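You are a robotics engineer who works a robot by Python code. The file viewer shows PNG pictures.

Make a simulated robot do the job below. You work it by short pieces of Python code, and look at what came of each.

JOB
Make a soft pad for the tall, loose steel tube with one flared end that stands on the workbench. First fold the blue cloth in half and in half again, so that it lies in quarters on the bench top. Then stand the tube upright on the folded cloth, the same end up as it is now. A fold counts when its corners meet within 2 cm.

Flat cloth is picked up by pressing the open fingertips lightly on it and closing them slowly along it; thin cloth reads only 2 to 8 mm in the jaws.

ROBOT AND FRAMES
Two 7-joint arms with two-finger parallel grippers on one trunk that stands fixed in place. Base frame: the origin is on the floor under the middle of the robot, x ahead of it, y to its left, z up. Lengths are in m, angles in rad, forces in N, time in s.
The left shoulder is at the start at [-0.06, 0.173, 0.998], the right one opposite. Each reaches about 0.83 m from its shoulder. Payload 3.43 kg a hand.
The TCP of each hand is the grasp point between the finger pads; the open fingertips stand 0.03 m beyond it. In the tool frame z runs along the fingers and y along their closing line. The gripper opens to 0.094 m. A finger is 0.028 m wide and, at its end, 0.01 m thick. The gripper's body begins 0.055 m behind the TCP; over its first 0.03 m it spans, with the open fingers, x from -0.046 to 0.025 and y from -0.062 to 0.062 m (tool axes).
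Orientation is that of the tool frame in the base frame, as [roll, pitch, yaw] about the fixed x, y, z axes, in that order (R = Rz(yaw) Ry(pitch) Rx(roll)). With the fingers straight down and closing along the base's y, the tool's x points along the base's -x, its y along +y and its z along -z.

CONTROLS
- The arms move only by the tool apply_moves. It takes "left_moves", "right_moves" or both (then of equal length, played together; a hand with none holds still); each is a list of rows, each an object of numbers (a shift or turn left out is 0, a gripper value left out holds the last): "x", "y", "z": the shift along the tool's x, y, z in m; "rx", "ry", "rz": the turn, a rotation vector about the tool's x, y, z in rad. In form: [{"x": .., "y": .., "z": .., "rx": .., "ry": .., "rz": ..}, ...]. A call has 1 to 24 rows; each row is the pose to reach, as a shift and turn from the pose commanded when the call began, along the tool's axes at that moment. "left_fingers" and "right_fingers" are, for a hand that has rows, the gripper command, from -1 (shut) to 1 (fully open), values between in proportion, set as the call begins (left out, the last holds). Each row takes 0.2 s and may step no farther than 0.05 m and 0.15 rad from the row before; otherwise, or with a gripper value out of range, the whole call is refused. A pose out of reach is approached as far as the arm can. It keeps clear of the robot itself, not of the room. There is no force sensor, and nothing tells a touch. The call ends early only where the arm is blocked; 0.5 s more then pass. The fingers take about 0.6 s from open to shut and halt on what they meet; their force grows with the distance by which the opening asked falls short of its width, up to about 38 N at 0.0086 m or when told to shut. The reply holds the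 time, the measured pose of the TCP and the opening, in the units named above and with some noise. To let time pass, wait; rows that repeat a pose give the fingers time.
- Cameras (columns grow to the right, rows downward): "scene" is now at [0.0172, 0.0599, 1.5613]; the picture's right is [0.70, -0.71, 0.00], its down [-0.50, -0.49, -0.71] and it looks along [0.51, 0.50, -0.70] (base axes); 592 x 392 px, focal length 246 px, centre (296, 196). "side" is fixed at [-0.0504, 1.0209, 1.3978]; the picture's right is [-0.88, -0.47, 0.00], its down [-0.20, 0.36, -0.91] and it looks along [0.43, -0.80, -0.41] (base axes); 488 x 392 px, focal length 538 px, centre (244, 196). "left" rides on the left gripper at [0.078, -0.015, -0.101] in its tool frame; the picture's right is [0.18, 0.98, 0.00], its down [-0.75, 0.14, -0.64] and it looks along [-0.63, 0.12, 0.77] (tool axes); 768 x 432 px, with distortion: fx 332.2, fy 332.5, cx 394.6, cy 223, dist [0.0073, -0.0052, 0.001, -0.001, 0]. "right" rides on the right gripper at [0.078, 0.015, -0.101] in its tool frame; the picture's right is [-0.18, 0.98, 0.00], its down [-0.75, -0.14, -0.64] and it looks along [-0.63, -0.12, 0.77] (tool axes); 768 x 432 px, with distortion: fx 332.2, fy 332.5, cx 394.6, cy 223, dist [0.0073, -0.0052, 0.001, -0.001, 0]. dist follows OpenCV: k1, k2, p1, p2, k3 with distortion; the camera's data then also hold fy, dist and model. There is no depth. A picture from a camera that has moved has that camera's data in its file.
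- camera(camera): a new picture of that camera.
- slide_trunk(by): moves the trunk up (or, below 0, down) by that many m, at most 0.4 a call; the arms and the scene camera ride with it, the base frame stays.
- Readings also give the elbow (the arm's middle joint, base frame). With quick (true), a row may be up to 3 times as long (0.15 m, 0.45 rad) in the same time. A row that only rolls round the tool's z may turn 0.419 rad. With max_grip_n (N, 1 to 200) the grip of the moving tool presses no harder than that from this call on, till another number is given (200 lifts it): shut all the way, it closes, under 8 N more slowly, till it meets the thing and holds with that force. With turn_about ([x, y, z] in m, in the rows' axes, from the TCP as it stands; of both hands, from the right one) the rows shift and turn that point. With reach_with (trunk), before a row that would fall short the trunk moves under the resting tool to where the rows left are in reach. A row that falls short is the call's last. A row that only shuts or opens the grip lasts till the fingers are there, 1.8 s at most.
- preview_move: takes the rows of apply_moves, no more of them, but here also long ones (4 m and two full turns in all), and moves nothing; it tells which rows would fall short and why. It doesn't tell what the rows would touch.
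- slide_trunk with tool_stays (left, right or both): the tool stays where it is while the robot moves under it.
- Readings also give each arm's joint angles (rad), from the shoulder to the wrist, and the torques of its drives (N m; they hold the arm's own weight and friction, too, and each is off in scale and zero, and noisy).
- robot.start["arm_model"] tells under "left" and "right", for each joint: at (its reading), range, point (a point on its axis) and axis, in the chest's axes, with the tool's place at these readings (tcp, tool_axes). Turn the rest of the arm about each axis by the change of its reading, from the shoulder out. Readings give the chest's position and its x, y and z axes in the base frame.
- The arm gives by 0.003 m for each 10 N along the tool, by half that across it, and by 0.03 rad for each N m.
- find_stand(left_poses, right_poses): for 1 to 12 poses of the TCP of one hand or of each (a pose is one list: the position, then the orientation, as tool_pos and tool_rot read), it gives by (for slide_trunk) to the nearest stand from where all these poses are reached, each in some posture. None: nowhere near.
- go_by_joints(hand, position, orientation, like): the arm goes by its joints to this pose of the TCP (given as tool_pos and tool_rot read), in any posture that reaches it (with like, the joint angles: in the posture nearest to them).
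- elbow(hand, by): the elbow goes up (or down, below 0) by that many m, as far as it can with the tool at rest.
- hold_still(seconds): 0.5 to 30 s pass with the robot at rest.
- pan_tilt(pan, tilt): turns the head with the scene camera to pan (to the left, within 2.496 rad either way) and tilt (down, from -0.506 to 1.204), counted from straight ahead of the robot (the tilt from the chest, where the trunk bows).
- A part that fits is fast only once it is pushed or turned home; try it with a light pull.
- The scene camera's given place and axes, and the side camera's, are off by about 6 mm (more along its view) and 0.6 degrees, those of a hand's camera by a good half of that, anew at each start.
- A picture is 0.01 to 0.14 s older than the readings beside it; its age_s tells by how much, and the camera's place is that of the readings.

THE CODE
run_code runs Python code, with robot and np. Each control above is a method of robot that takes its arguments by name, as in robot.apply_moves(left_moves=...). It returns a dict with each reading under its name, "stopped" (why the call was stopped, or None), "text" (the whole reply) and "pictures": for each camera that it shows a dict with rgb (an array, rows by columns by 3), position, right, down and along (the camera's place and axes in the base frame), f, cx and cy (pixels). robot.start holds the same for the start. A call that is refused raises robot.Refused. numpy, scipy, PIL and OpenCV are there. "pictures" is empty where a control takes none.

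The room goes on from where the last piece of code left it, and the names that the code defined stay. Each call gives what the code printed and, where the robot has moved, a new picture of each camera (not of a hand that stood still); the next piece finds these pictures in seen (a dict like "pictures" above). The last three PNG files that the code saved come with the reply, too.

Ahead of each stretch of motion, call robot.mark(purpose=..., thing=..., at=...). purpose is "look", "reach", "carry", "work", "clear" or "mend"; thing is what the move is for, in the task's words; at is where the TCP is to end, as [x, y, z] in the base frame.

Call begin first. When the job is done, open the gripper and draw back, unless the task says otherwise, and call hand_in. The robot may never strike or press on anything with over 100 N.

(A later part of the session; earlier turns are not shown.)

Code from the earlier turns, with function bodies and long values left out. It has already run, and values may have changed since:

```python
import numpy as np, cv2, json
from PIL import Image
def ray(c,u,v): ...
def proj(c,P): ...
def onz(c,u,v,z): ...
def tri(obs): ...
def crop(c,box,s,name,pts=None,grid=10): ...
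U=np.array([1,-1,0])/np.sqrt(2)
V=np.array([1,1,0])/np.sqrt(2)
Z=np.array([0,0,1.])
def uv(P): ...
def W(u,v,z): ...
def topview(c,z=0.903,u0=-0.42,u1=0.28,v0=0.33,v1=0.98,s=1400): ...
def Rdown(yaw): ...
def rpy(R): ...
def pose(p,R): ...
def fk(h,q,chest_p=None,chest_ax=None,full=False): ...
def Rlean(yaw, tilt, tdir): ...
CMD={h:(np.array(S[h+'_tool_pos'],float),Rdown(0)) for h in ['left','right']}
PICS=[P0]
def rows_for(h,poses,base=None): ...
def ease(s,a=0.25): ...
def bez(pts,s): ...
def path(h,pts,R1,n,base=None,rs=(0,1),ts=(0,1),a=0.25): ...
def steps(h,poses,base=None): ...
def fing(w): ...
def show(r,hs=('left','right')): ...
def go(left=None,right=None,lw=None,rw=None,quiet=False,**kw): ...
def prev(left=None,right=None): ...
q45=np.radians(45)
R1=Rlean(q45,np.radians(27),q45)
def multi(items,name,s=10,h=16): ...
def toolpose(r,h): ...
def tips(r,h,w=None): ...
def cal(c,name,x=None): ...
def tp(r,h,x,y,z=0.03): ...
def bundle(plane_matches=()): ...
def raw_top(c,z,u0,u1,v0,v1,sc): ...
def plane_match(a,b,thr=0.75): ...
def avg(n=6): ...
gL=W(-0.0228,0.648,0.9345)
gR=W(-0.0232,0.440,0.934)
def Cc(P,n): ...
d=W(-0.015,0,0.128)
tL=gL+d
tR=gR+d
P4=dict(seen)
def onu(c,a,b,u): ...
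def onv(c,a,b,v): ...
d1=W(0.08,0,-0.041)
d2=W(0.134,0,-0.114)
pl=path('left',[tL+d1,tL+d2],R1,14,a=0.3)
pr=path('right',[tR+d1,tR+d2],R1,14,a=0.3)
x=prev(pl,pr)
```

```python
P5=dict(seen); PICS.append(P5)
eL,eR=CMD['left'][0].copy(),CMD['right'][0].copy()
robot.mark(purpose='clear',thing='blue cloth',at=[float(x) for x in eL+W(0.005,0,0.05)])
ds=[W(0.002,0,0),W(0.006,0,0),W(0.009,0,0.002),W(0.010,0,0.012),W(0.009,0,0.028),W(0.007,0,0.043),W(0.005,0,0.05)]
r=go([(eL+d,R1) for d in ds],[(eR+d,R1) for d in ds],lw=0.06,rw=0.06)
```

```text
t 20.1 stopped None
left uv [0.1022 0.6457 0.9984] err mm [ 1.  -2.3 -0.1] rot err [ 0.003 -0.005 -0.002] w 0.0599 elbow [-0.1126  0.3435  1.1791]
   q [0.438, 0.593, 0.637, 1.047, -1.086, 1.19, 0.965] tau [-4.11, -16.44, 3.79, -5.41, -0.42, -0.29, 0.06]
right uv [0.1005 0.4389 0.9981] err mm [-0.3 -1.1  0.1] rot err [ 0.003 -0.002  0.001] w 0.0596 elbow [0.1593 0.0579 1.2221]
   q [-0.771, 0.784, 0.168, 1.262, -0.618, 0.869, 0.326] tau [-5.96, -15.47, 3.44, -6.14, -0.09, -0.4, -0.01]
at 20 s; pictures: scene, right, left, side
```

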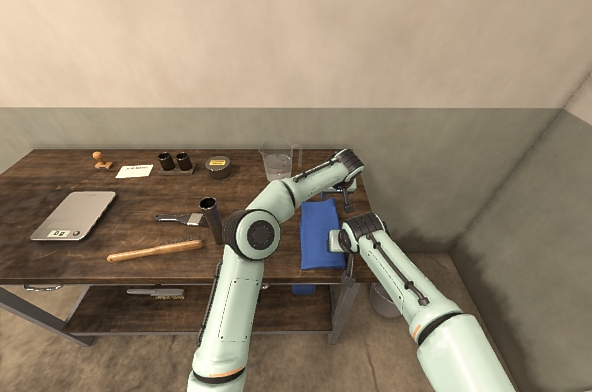

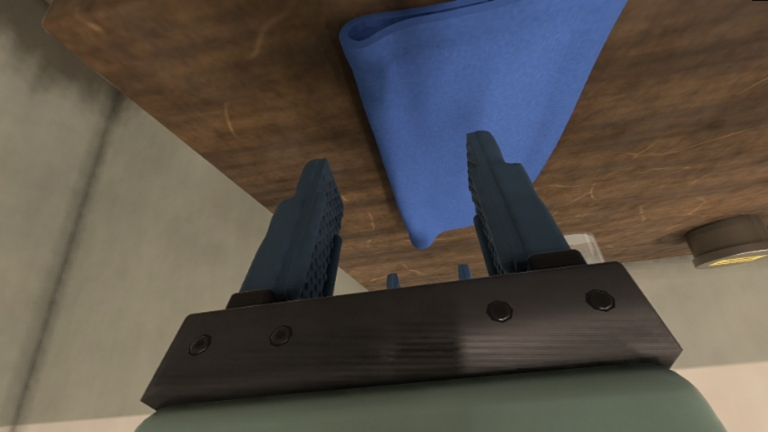

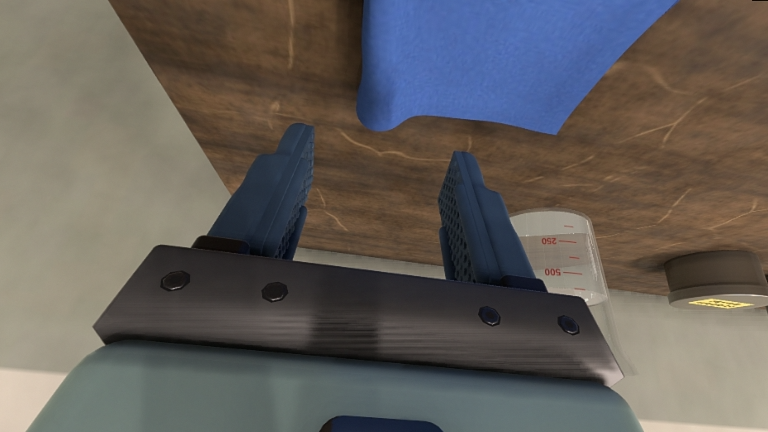

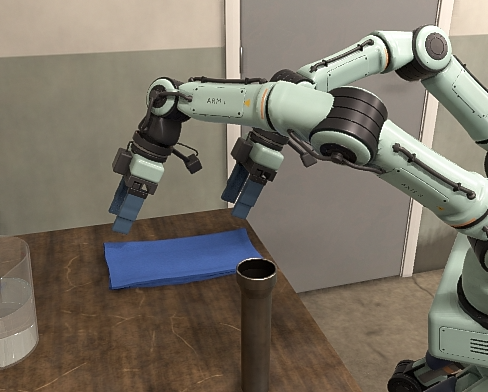

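```python
P6=dict(seen); PICS.append(P6)
crop(P6['side'],(95,215,285,305),7,'a.png')
box=dict(u0=-0.08,u1=0.18,v0=0.37,v1=0.74,s=1800)
Image.fromarray(np.hstack([topview(Cc(P6,k),z=0.909,**box) for k in ['scene','side','right']])).save('b.png')
crop(P5['right'],(600,10,720,90),8,'c.png')
print('A top',uv(onz(Cc(P5,'right'),696,39,0.909)),'B top',uv(onz(Cc(P5,'right'),665,36,0.903)))
print('D',uv(onz(Cc(P6,'left'),557,134,0.909)))
```

```text
A top [-0.0152  0.4209  0.909 ] B top [-0.0086  0.423   0.903 ]
D [-0.0113  0.6845  0.909 ]
at 20 s; pictures: a.png, b.png, c.png
```

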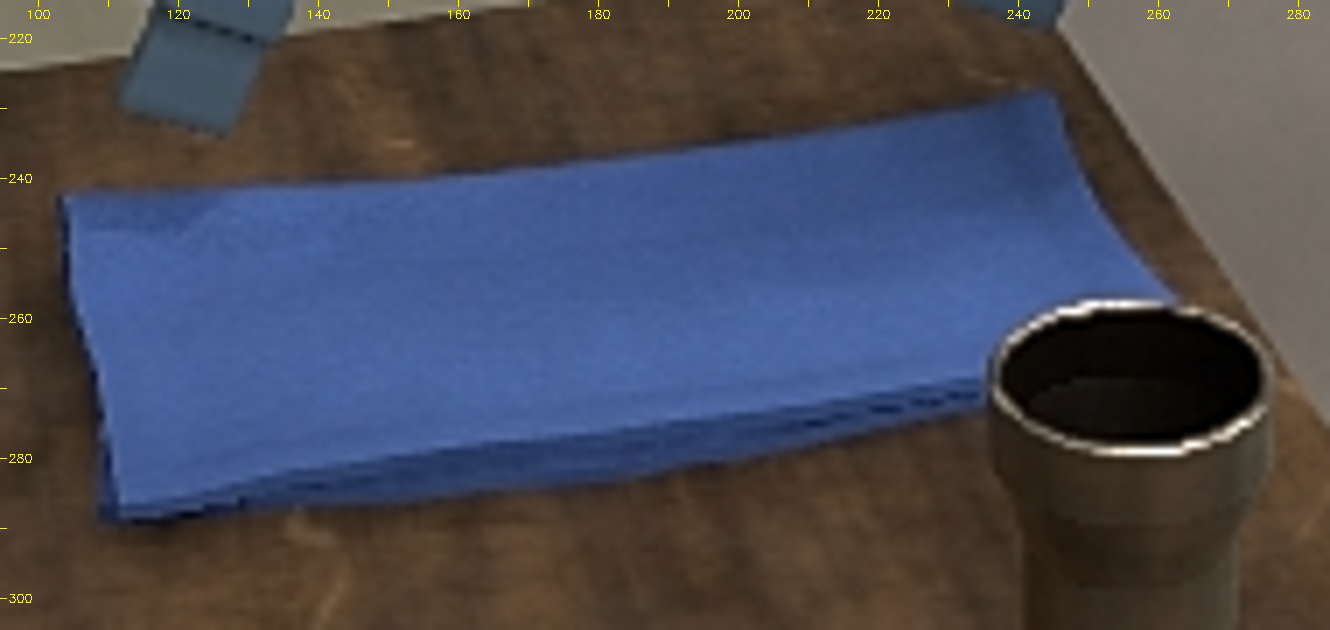

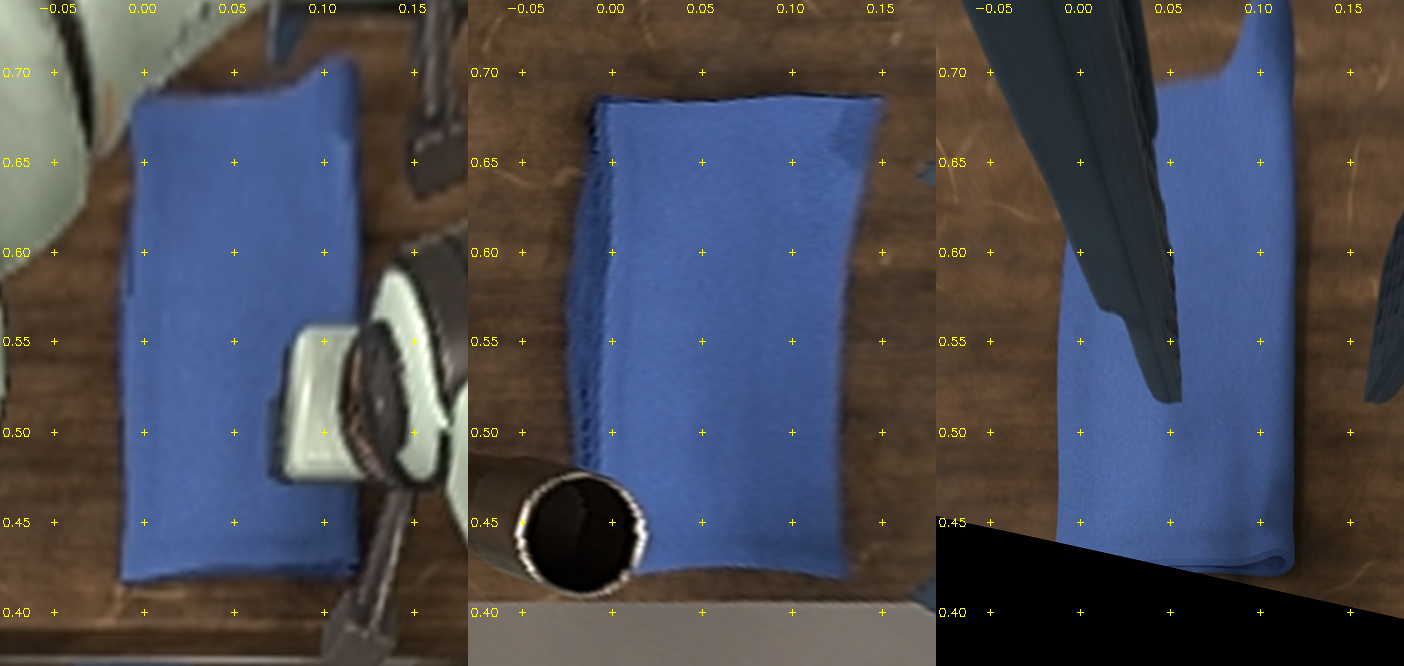

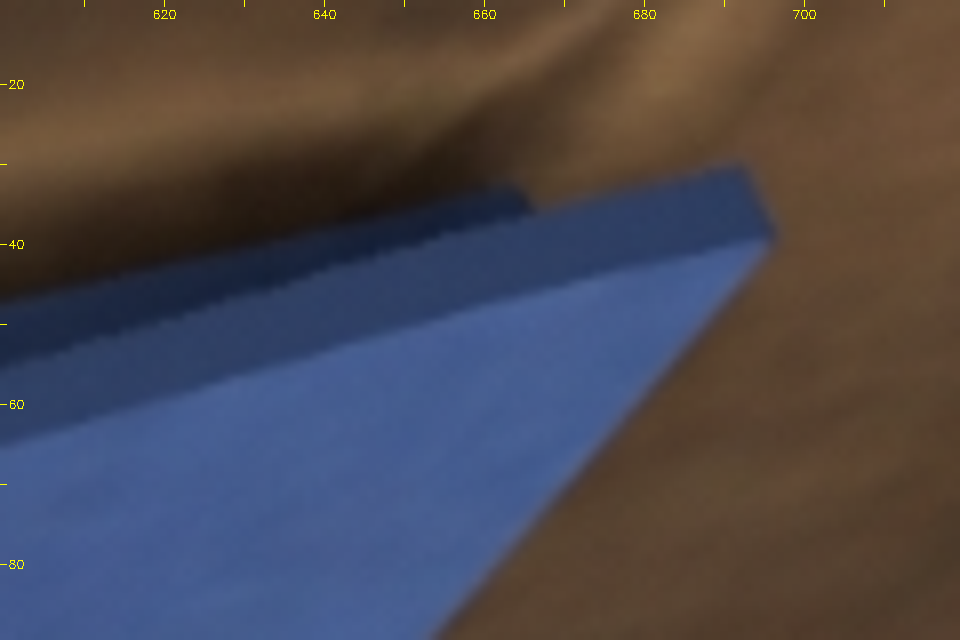

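```python
R2=Rdown(-q45)
def R2r(deg): return Rlean(-q45,np.radians(deg),q45)
h2=W(0.052,0.556,0.985)
Rp=Rlean(np.radians(70),np.radians(22),np.radians(70)); park=W(0.25,0.33,1.06)
pl=path('left',[W(0.075,0.60,1.02),h2],R2,14,a=0.2,ts=(0.1,1))
pr=path('right',[W(0.15,0.39,1.06),park],Rp,14,ts=(0,0.75))
print(steps('left',pl),steps('right',pr))
def tipat(u,v,z,R): return (W(u,v,z)-0.03*R[:,2],R)
ex=[(W(0.052,0.556,0.937),R2),tipat(0.05,0.56,0.97,R2r(8)),tipat(0.04,0.58,1.02,R2r(25)),tipat(0.03,0.60,1.035,R2r(40)),tipat(0.03,0.55,0.99,R2r(45)),tipat(0.03,0.51,0.95,R2r(45)),tipat(0.03,0.485,0.928,R2r(45)),tipat(0.03,0.45,0.95,R2r(45)),tipat(0.02,0.44,1.0,R2r(35))]
x=prev(pl+ex,pr+[pr[-1]]*len(ex))
```

```text
(np.float64(0.011013213532661721), 0.1451178639055169) (np.float64(0.02711111092668122), 0.04236544391643736)
every row is in reach
at 20 s; pictures: scene, side
```

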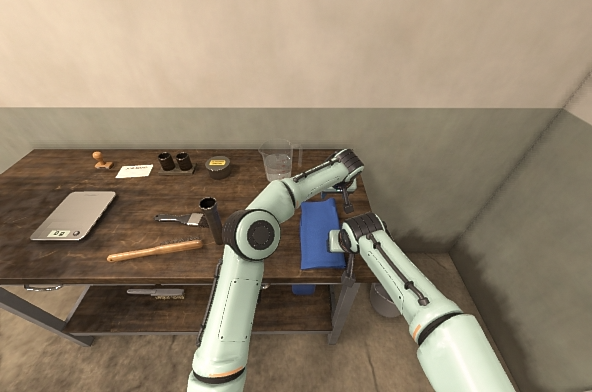

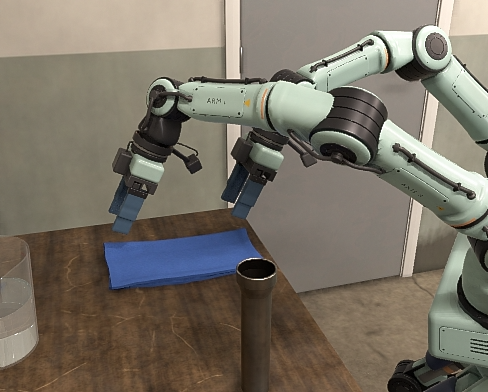

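```python
robot.mark(purpose='reach',thing='blue cloth',at=[float(x) for x in W(0.052,0.556,0.936)])
r=go(pl,pr,lw=0.07,rw=0.094)
```

```text
t 23.3 stopped None
left uv [0.0515 0.5553 0.986 ] err mm [-0.5 -0.7  1. ] rot err [0.002 0.001 0.001] w 0.0699 elbow [-0.1627  0.3494  1.1775]
   q [0.74, 0.569, 0.991, 1.169, -0.834, 1.525, -0.672] tau [-3.28, -15.25, 4.79, -4.46, -0.01, -0.09, 0.05]
right uv [0.2506 0.3302 1.0598] err mm [ 0.6  0.2 -0.2] rot err [ 0.002 -0.    -0.001] w 0.0938 elbow [ 0.2481 -0.0376  1.246 ]
   q [-0.318, 0.492, 0.382, 1.319, -0.347, 1.147, -0.552] tau [-4.84, -12.63, 3.85, -5.88, 0.31, -0.27, -0.05]
at 23 s; pictures: scene, right, left, side
```

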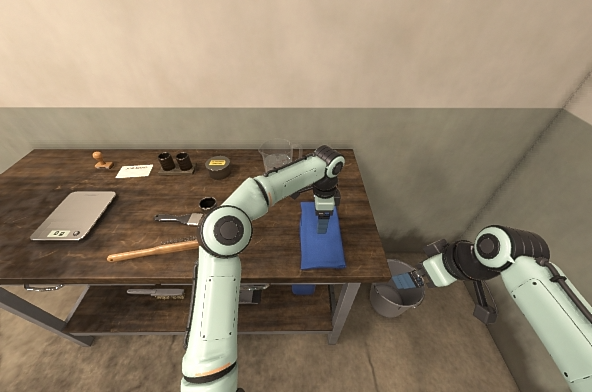

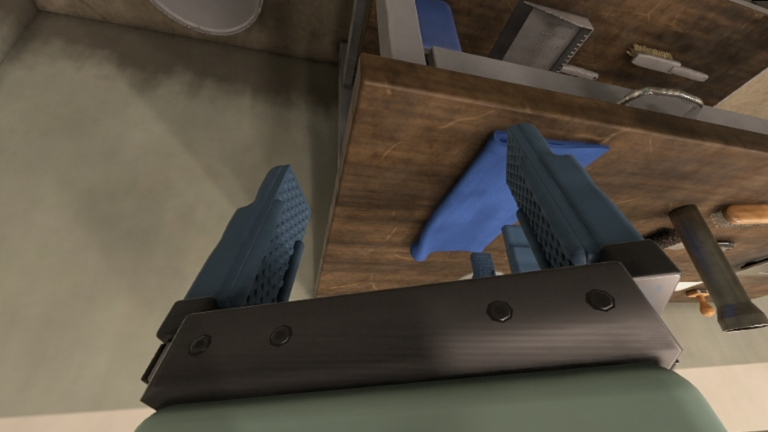

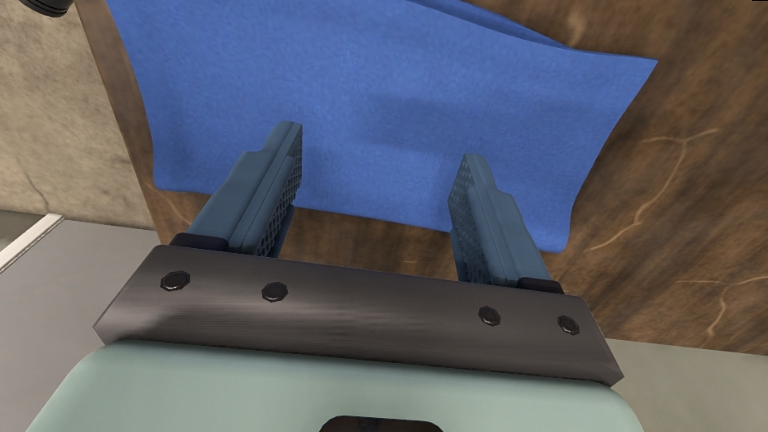

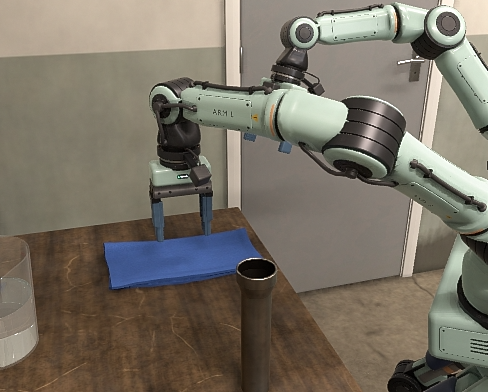

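```python
P7=dict(seen); PICS.append(P7)
box=dict(u0=-0.08,u1=0.18,v0=0.37,v1=0.74,s=1800)
Image.fromarray(np.hstack([topview(Cc(P7,k),z=0.909,**box) for k in ['scene','left','right']])).save('b.png')
crop(P7['right'],(470,110,630,190),8,'c.png')
print('D',uv(onz(Cc(P7,'left'),657,61,0.909)),'A',uv(onz(Cc(P7,'right'),609,150,0.909)))
print('crease ends',uv(onz(Cc(P7,'left'),157,186,0.912)),uv(onz(Cc(P7,'left'),563,250,0.915)))
```

```text
D [-0.0065  0.686   0.909 ] A [-0.0193  0.422   0.909 ]
crease ends [0.1178 0.4216 0.912 ] [0.1212 0.7023 0.915 ]
at 23 s; pictures: b.png, c.png
```

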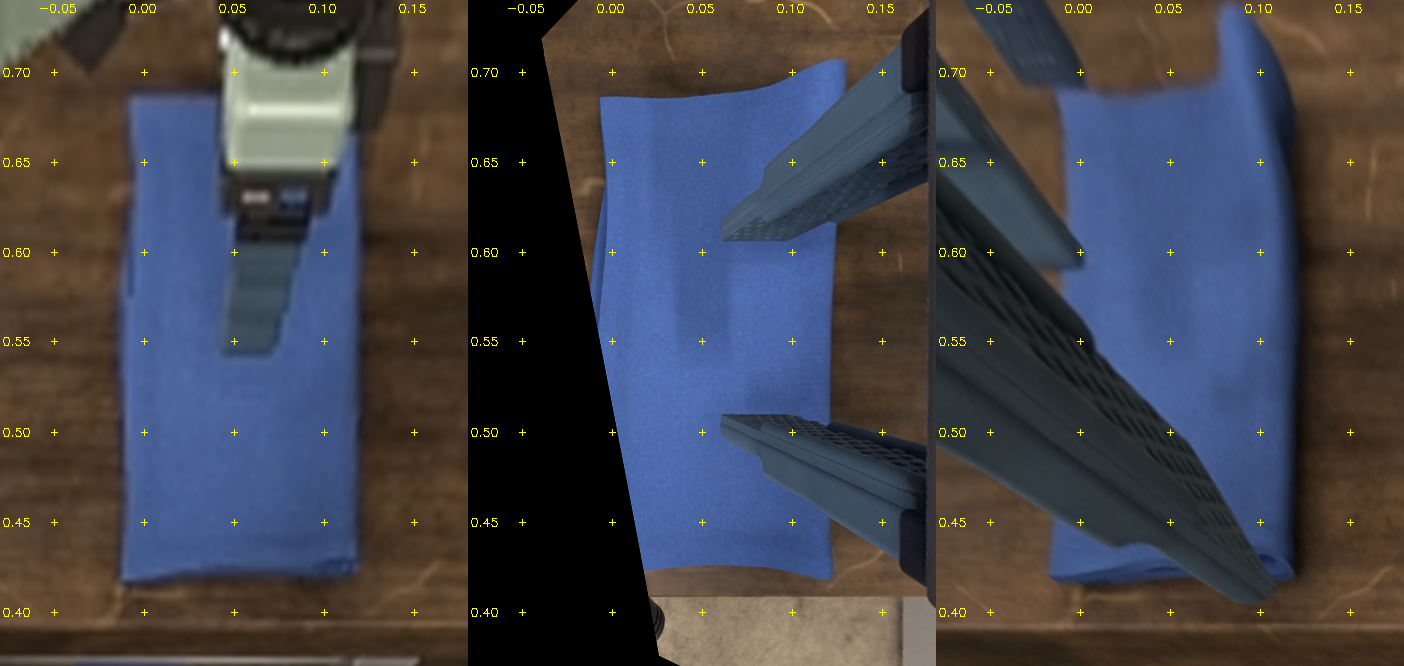

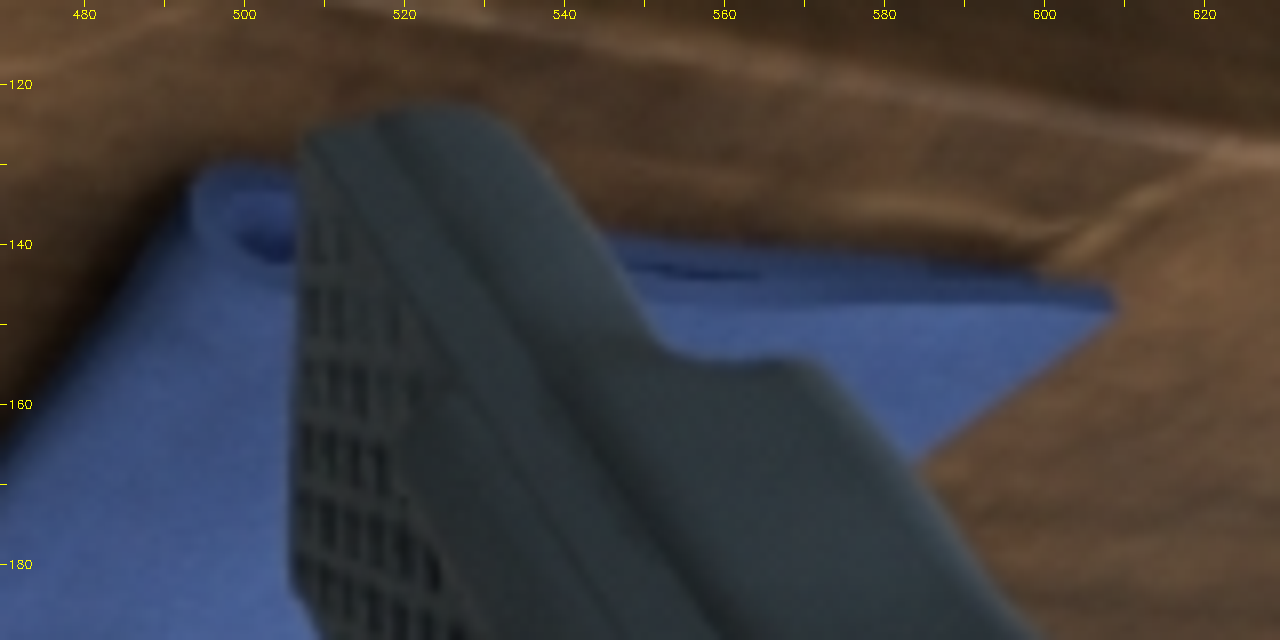

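```python
yw=np.radians(-46); R2=Rdown(yw)
g2=W(0.052,0.5562,0.9345)
r=go(path('left',[g2+Z*0.02,g2],R2,6,a=0.4))
P8={k:robot.camera(camera=k)['pictures'][k] for k in ['left','side']}
```

```text
t 24.8 stopped None
left uv [0.0538 0.5556 0.9362] err mm [ 1.8 -0.6  1.7] rot err [ 0.003 -0.     0.002] w 0.0698 elbow [-0.1717  0.3586  1.168 ]
   q [0.77, 0.607, 0.956, 1.267, -0.857, 1.401, -0.656] tau [-2.18, -13.09, 3.15, -3.34, -0.11, 0.1, 0.03]
at 25 s; pictures: scene, left, side
```

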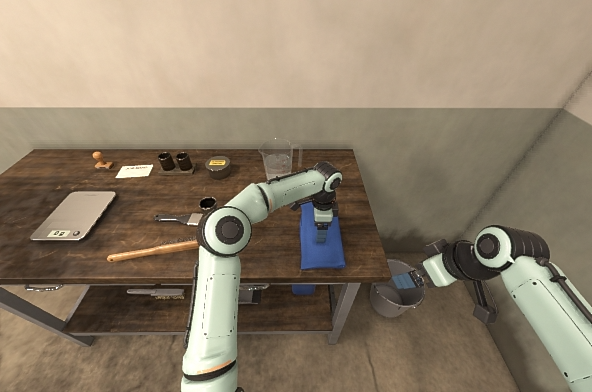

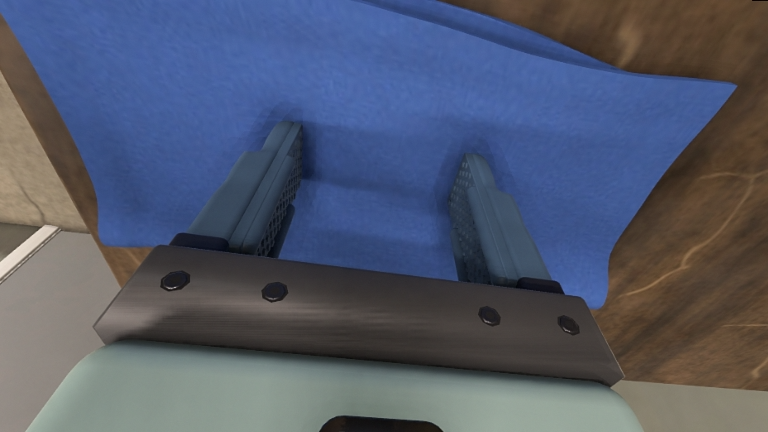

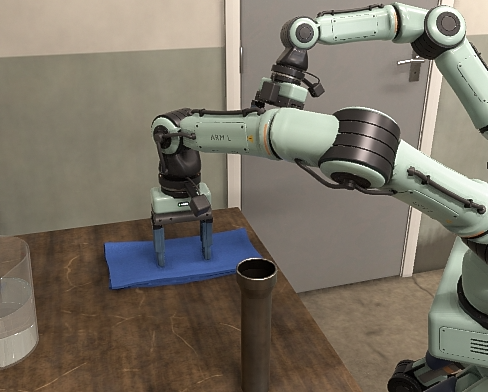

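```python
robot.mark(purpose='work',thing='blue cloth',at=[float(x) for x in g2])
r=go([(g2-Z*0.001,R2)]*8,lw=0,max_grip_n=6)
P9={k:robot.camera(camera=k)['pictures'][k] for k in ['left','side','right','scene']}
crop(P9['side'],(95,205,285,305),7,'a.png')
crop(P9['right'],(390,110,630,290),5,'c.png')
```

```text
t 26.9 stopped None
left uv [0.0514 0.5559 0.9359] err mm [-0.6 -0.3  2.4] rot err [ 0.001 -0.002  0.002] w 0.045 elbow [-0.1717  0.3586  1.168 ]
   q [0.77, 0.607, 0.955, 1.267, -0.853, 1.4, -0.658] tau [-2.6, -12.66, 3.44, -2.99, -0.03, -0.16, 0.08]
at 27 s; pictures: scene, left, side, a.png, c.png
```

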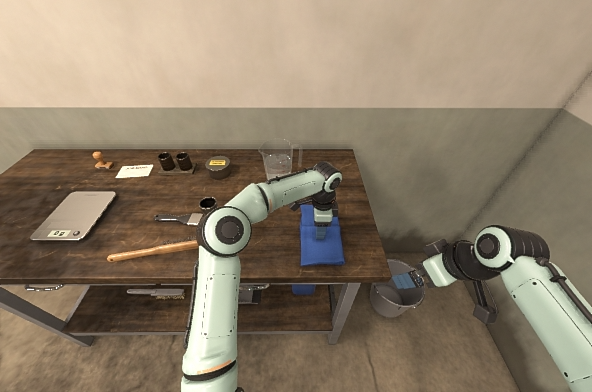

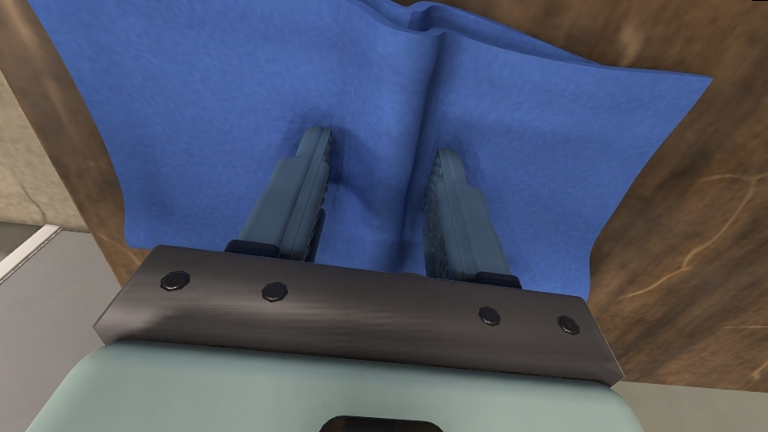

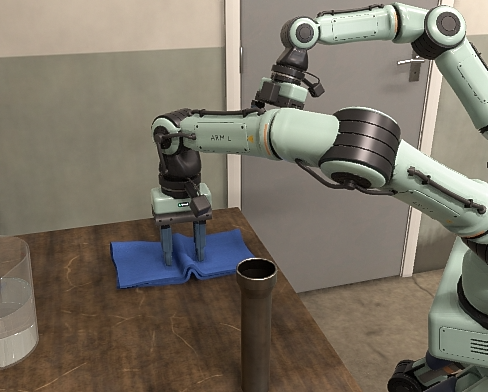

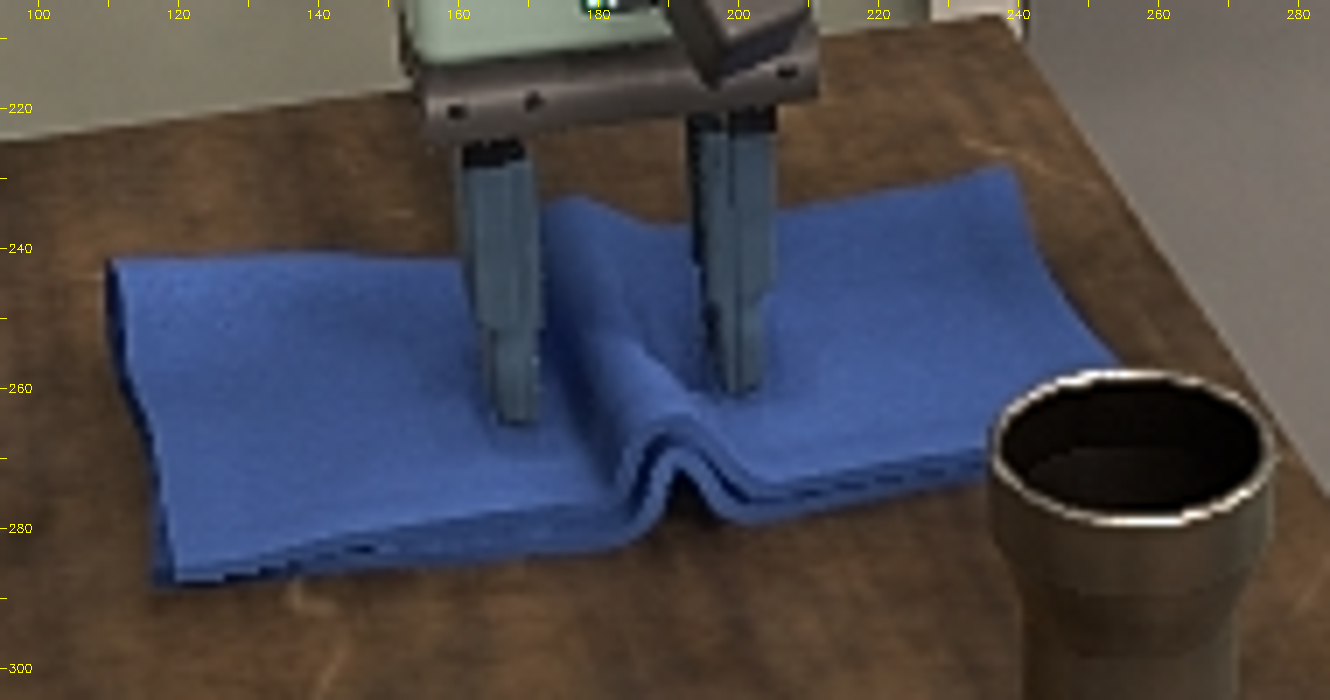

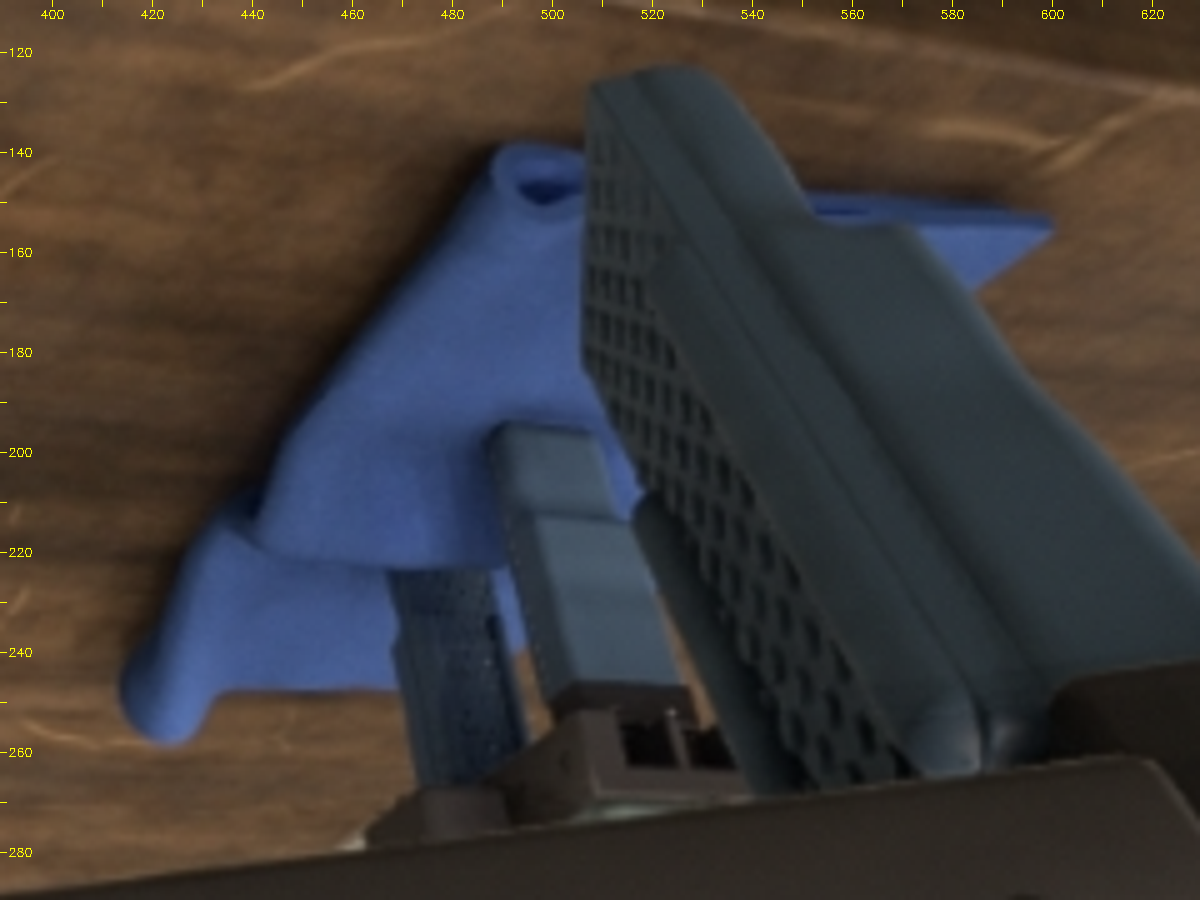

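```python
r=go([(g2-Z*0.0005,R2)]*5,lw=0,max_grip_n=12)
P10={k:robot.camera(camera=k)['pictures'][k] for k in ['left','side','right','scene']}
crop(P10['side'],(95,205,285,305),7,'a.png')
crop(P10['right'],(390,110,630,290),5,'c.png')
```

```text
t 28.6 stopped None
left uv [0.0514 0.5556 0.9359] err mm [-0.6 -0.6  1.9] rot err [ 0.005 -0.003  0.001] w 0.0214 elbow [-0.1703  0.3558  1.1686]
   q [0.771, 0.602, 0.953, 1.274, -0.853, 1.395, -0.656] tau [-2.52, -12.53, 3.57, -3.13, 0.08, -0.06, 0.07]
at 29 s; pictures: scene, left, side, a.png, c.png
```

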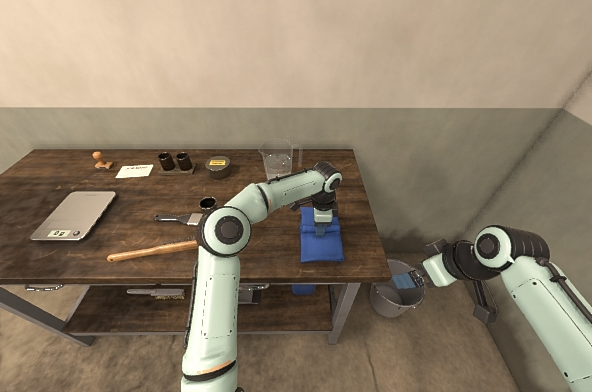

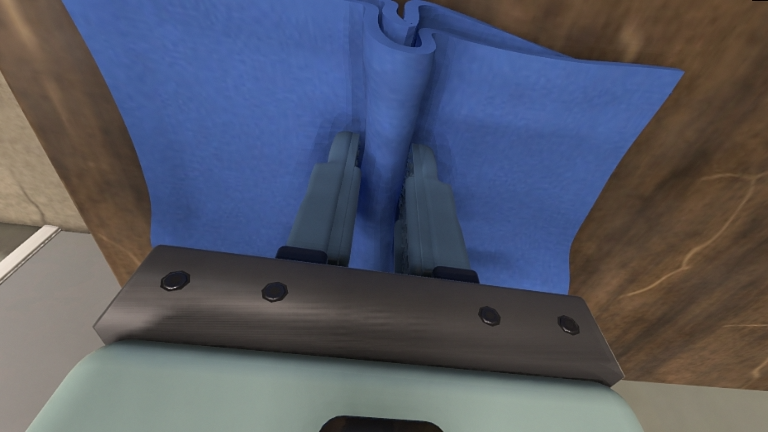

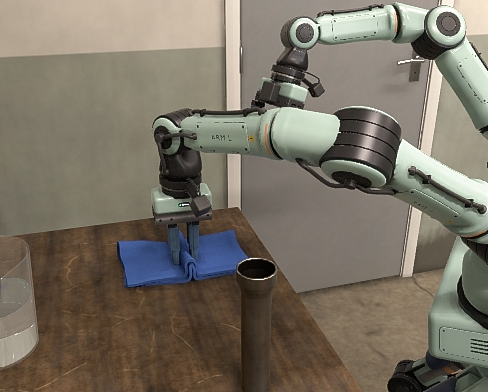

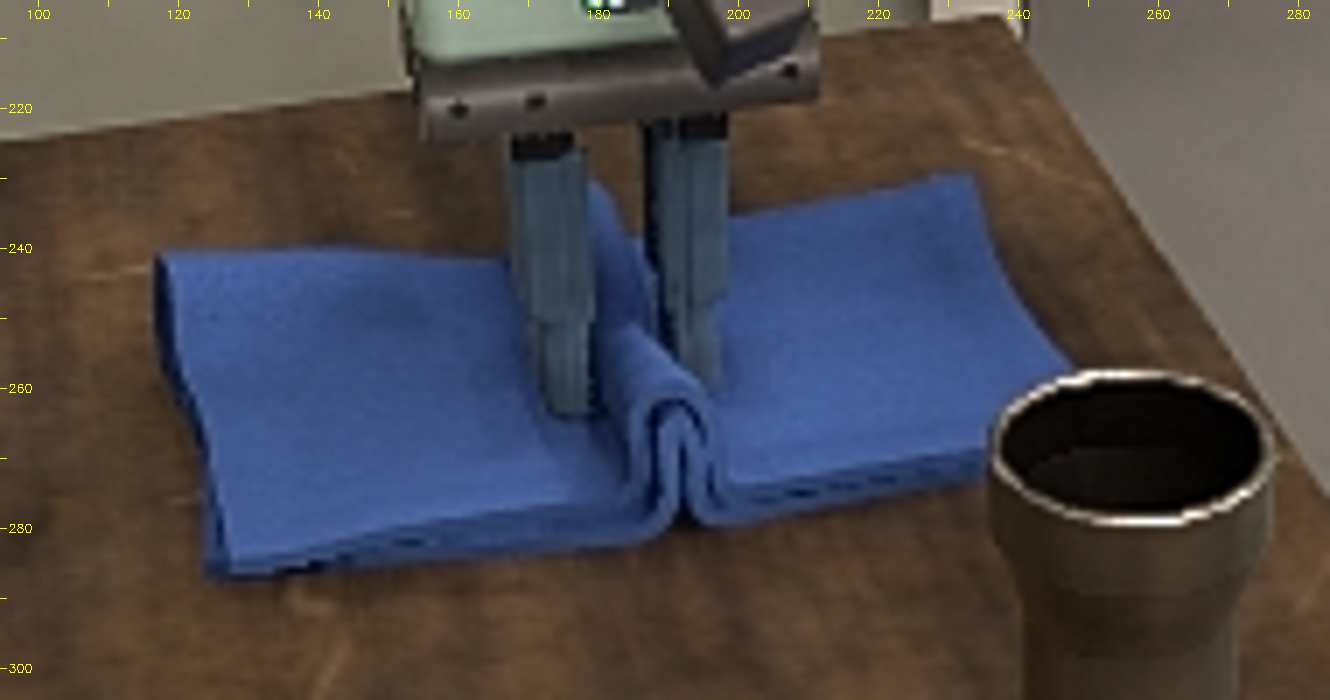

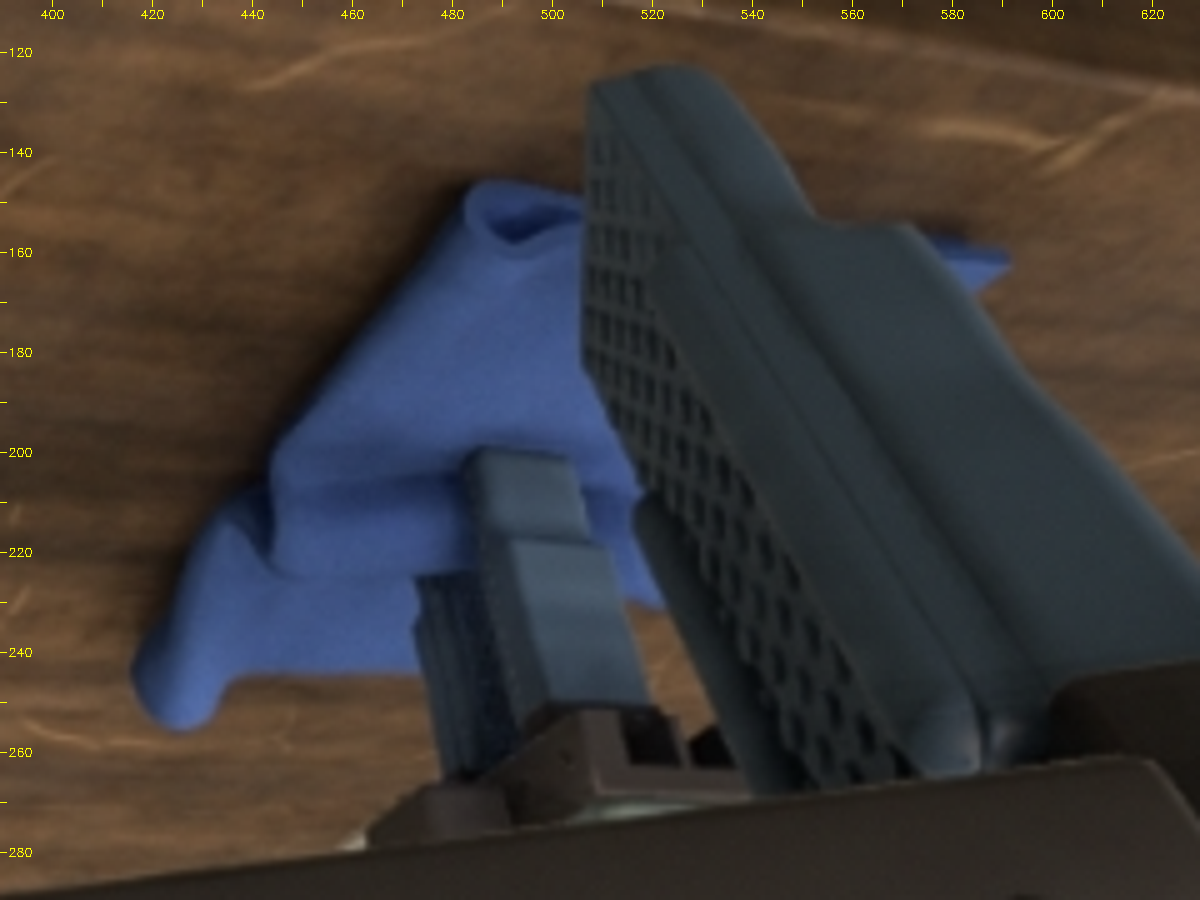

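```python
print('D',uv(onz(Cc(P10,'left'),683,71,0.909)),'A',uv(onz(Cc(P10,'right'),591.5,162,0.909)))
def R2r(deg): return Rlean(yw,np.radians(deg),yw+np.pi/2)
def tippath(pts,angs,n,a=0.3,rs=(0,1)):
    out=[]
    for i in range(1,n+1):
        t=i/n; s=float(ease(t,a)); q=float(ease((t-rs[0])/(rs[1]-rs[0]),a))
        R=R2r(angs[0]+(angs[1]-angs[0])*q); out.append((bez(pts,s)-0.03*R[:,2],R))
    return out
t0=g2-Z*0.03; t1=W(0.04,0.59,1.033)
pl=tippath([t0,t0+Z*0.09,t1],(0,35),13,rs=(0.2,1))
print(steps('left',pl)); x=prev(pl)
if 'every row is in reach' in x['text']:
    robot.mark(purpose='work',thing='blue cloth',at=[float(x) for x in pl[-1][0]])
    r=go(pl,lw=0,max_grip_n=22)
    P11={k:robot.camera(camera=k)['pictures'][k] for k in ['left','side','right','scene']}
    crop(P11['side'],(80,160,270,305),6,'a.png')
    crop(P11['right'],(390,130,630,310),5,'c.png')
```

```text
D [-0.0088  0.6617  0.909 ] A [-0.0167  0.4427  0.909 ]
(np.float64(0.01655587964585657), 0.08391006019203509)
every row is in reach
t 31.8 stopped None
left uv [0.0392 0.5734 1.0574] err mm [-0.5  0.6 -0.2] rot err [-0.002  0.003  0.002] w 0.0094 elbow [-0.1894  0.2616  1.2668]
   q [0.888, 0.18, 0.976, 1.6, -1.087, 1.012, -0.433] tau [-3.33, -11.91, 3.18, -6.59, -0.77, -0.42, 0.03]
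at 32 s; pictures: scene, left, side, a.png, c.png
```

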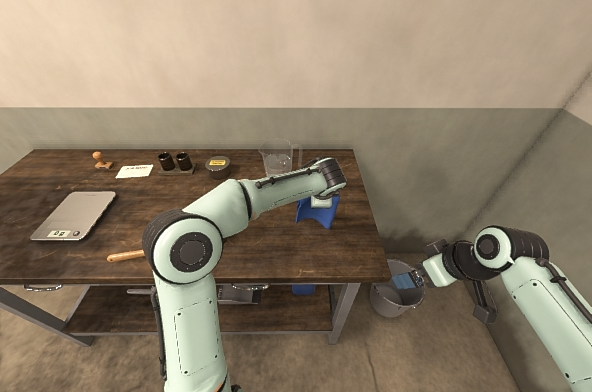

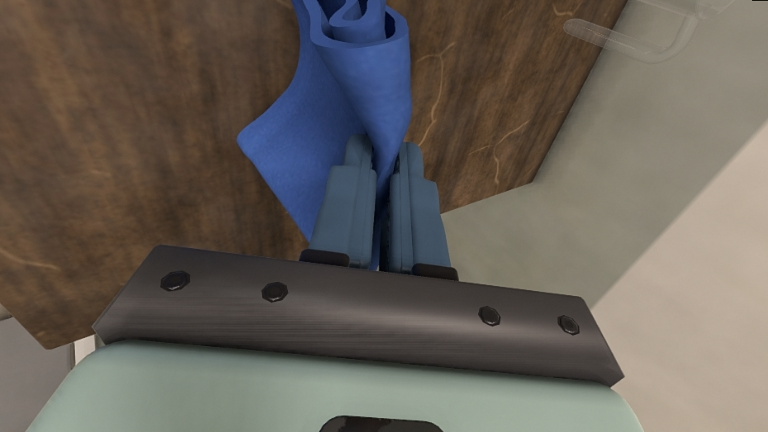

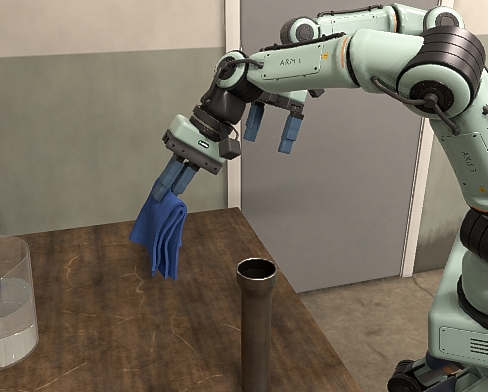

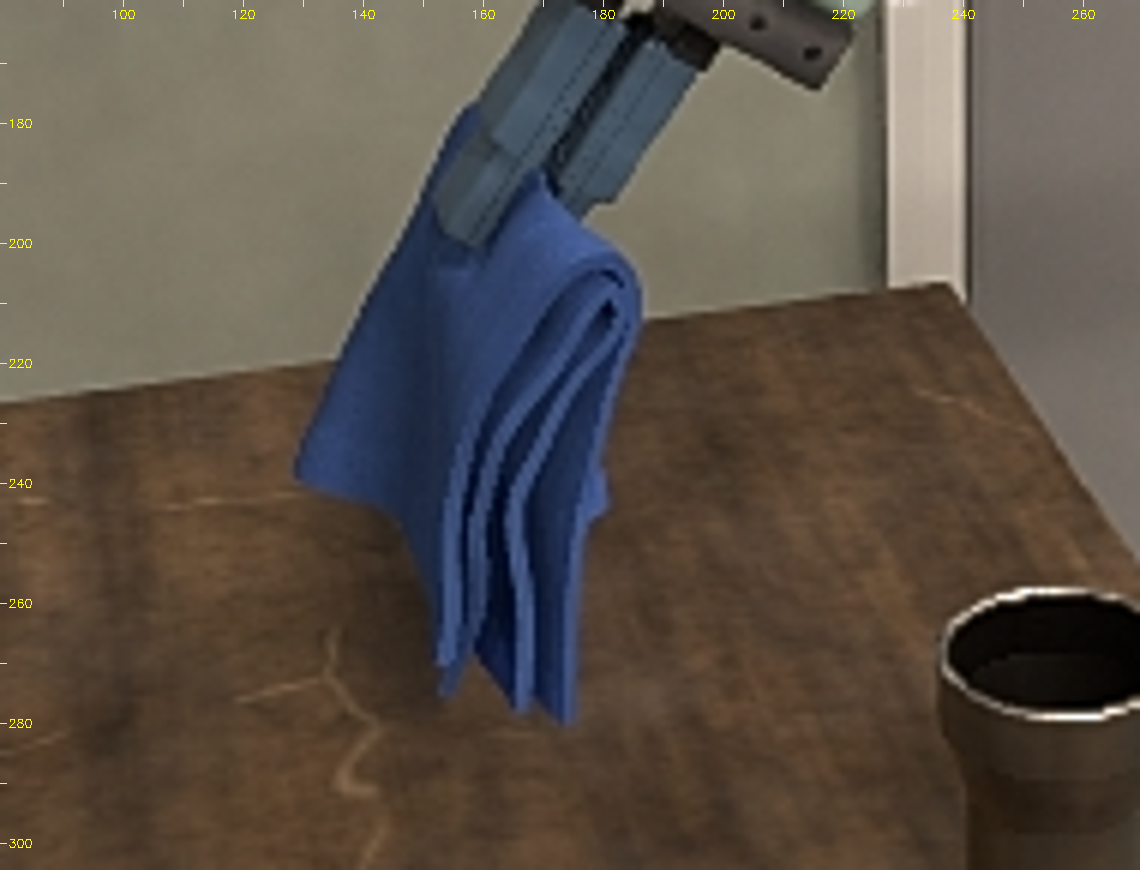

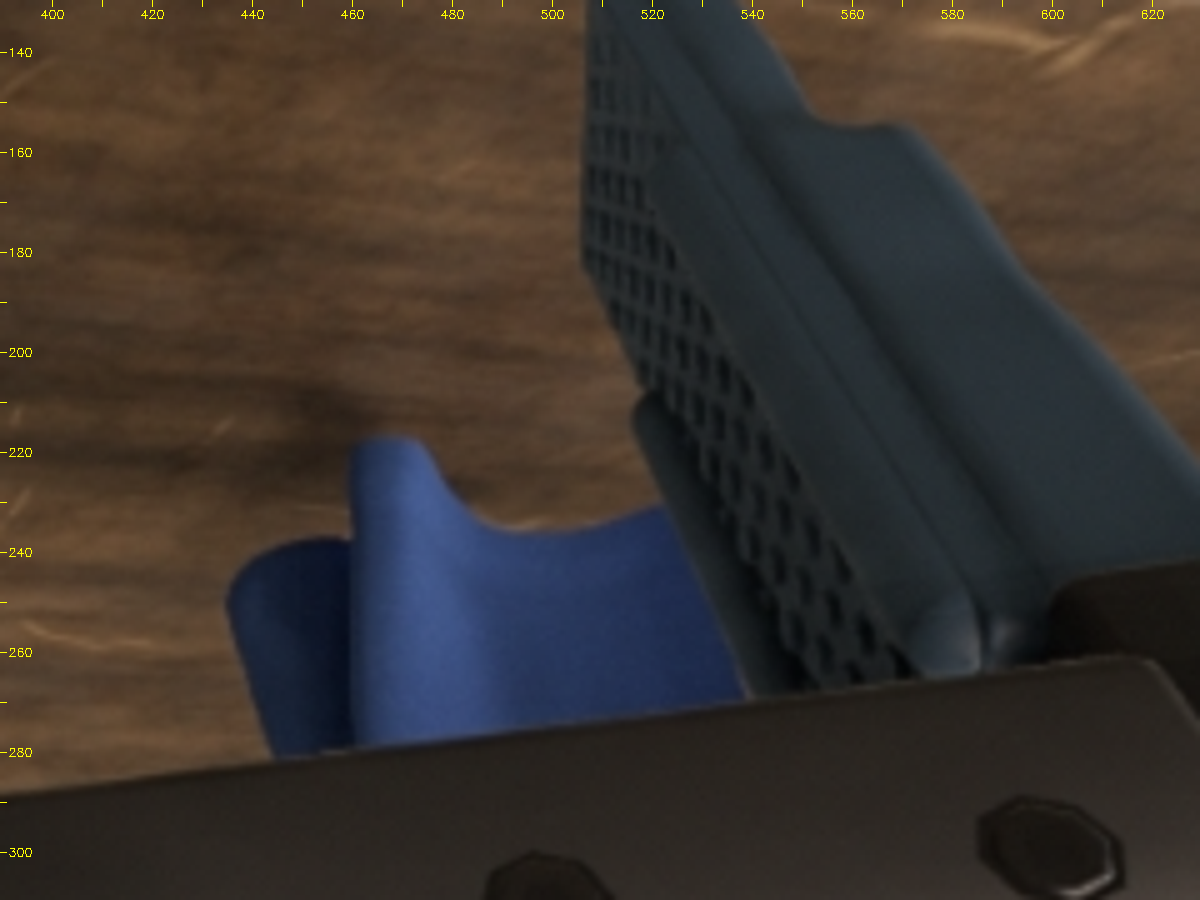

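```python
t=tri([(Cc(P11,'right'),467,217),(Cc(P11,'left'),238,137),(Cc(P11,'side'),180,244)]); print('near crease end',uv(t[0]),t[1])
t=tri([(Cc(P11,'right'),440,242),(Cc(P11,'side'),129,238)]); print('far crease end',uv(t[0]),t[1])
for a,b in [(153,270),(153.5,275),(166,278),(174,280)]:
    print([uv(onu(Cc(P11,'side'),a,b,u)) for u in (-0.025,-0.01)])
crop(P11['scene'],(280,170,360,245),12,'a.png')
crop(P11['left'],(220,0,460,280),4,'b.png')
```

```text
near crease end [0.079  0.556  0.9206] [0.0028195720343723897, 0.003468890039810925, 0.0016502247316725607]
far crease end [0.094  0.6361 0.9307] [0.010578504311126068, 0.010578504311125862]
[array([-0.025 ,  0.6171,  0.9419]), array([-0.01  ,  0.6156,  0.9326])]
[array([-0.025 ,  0.617 ,  0.9326]), array([-0.01  ,  0.6155,  0.9231])]
[array([-0.025 ,  0.5977,  0.9233]), array([-0.01  ,  0.5958,  0.9136])]
[array([-0.025 ,  0.5851,  0.9171]), array([-0.01  ,  0.5829,  0.9073])]
at 32 s; pictures: a.png, b.png
```

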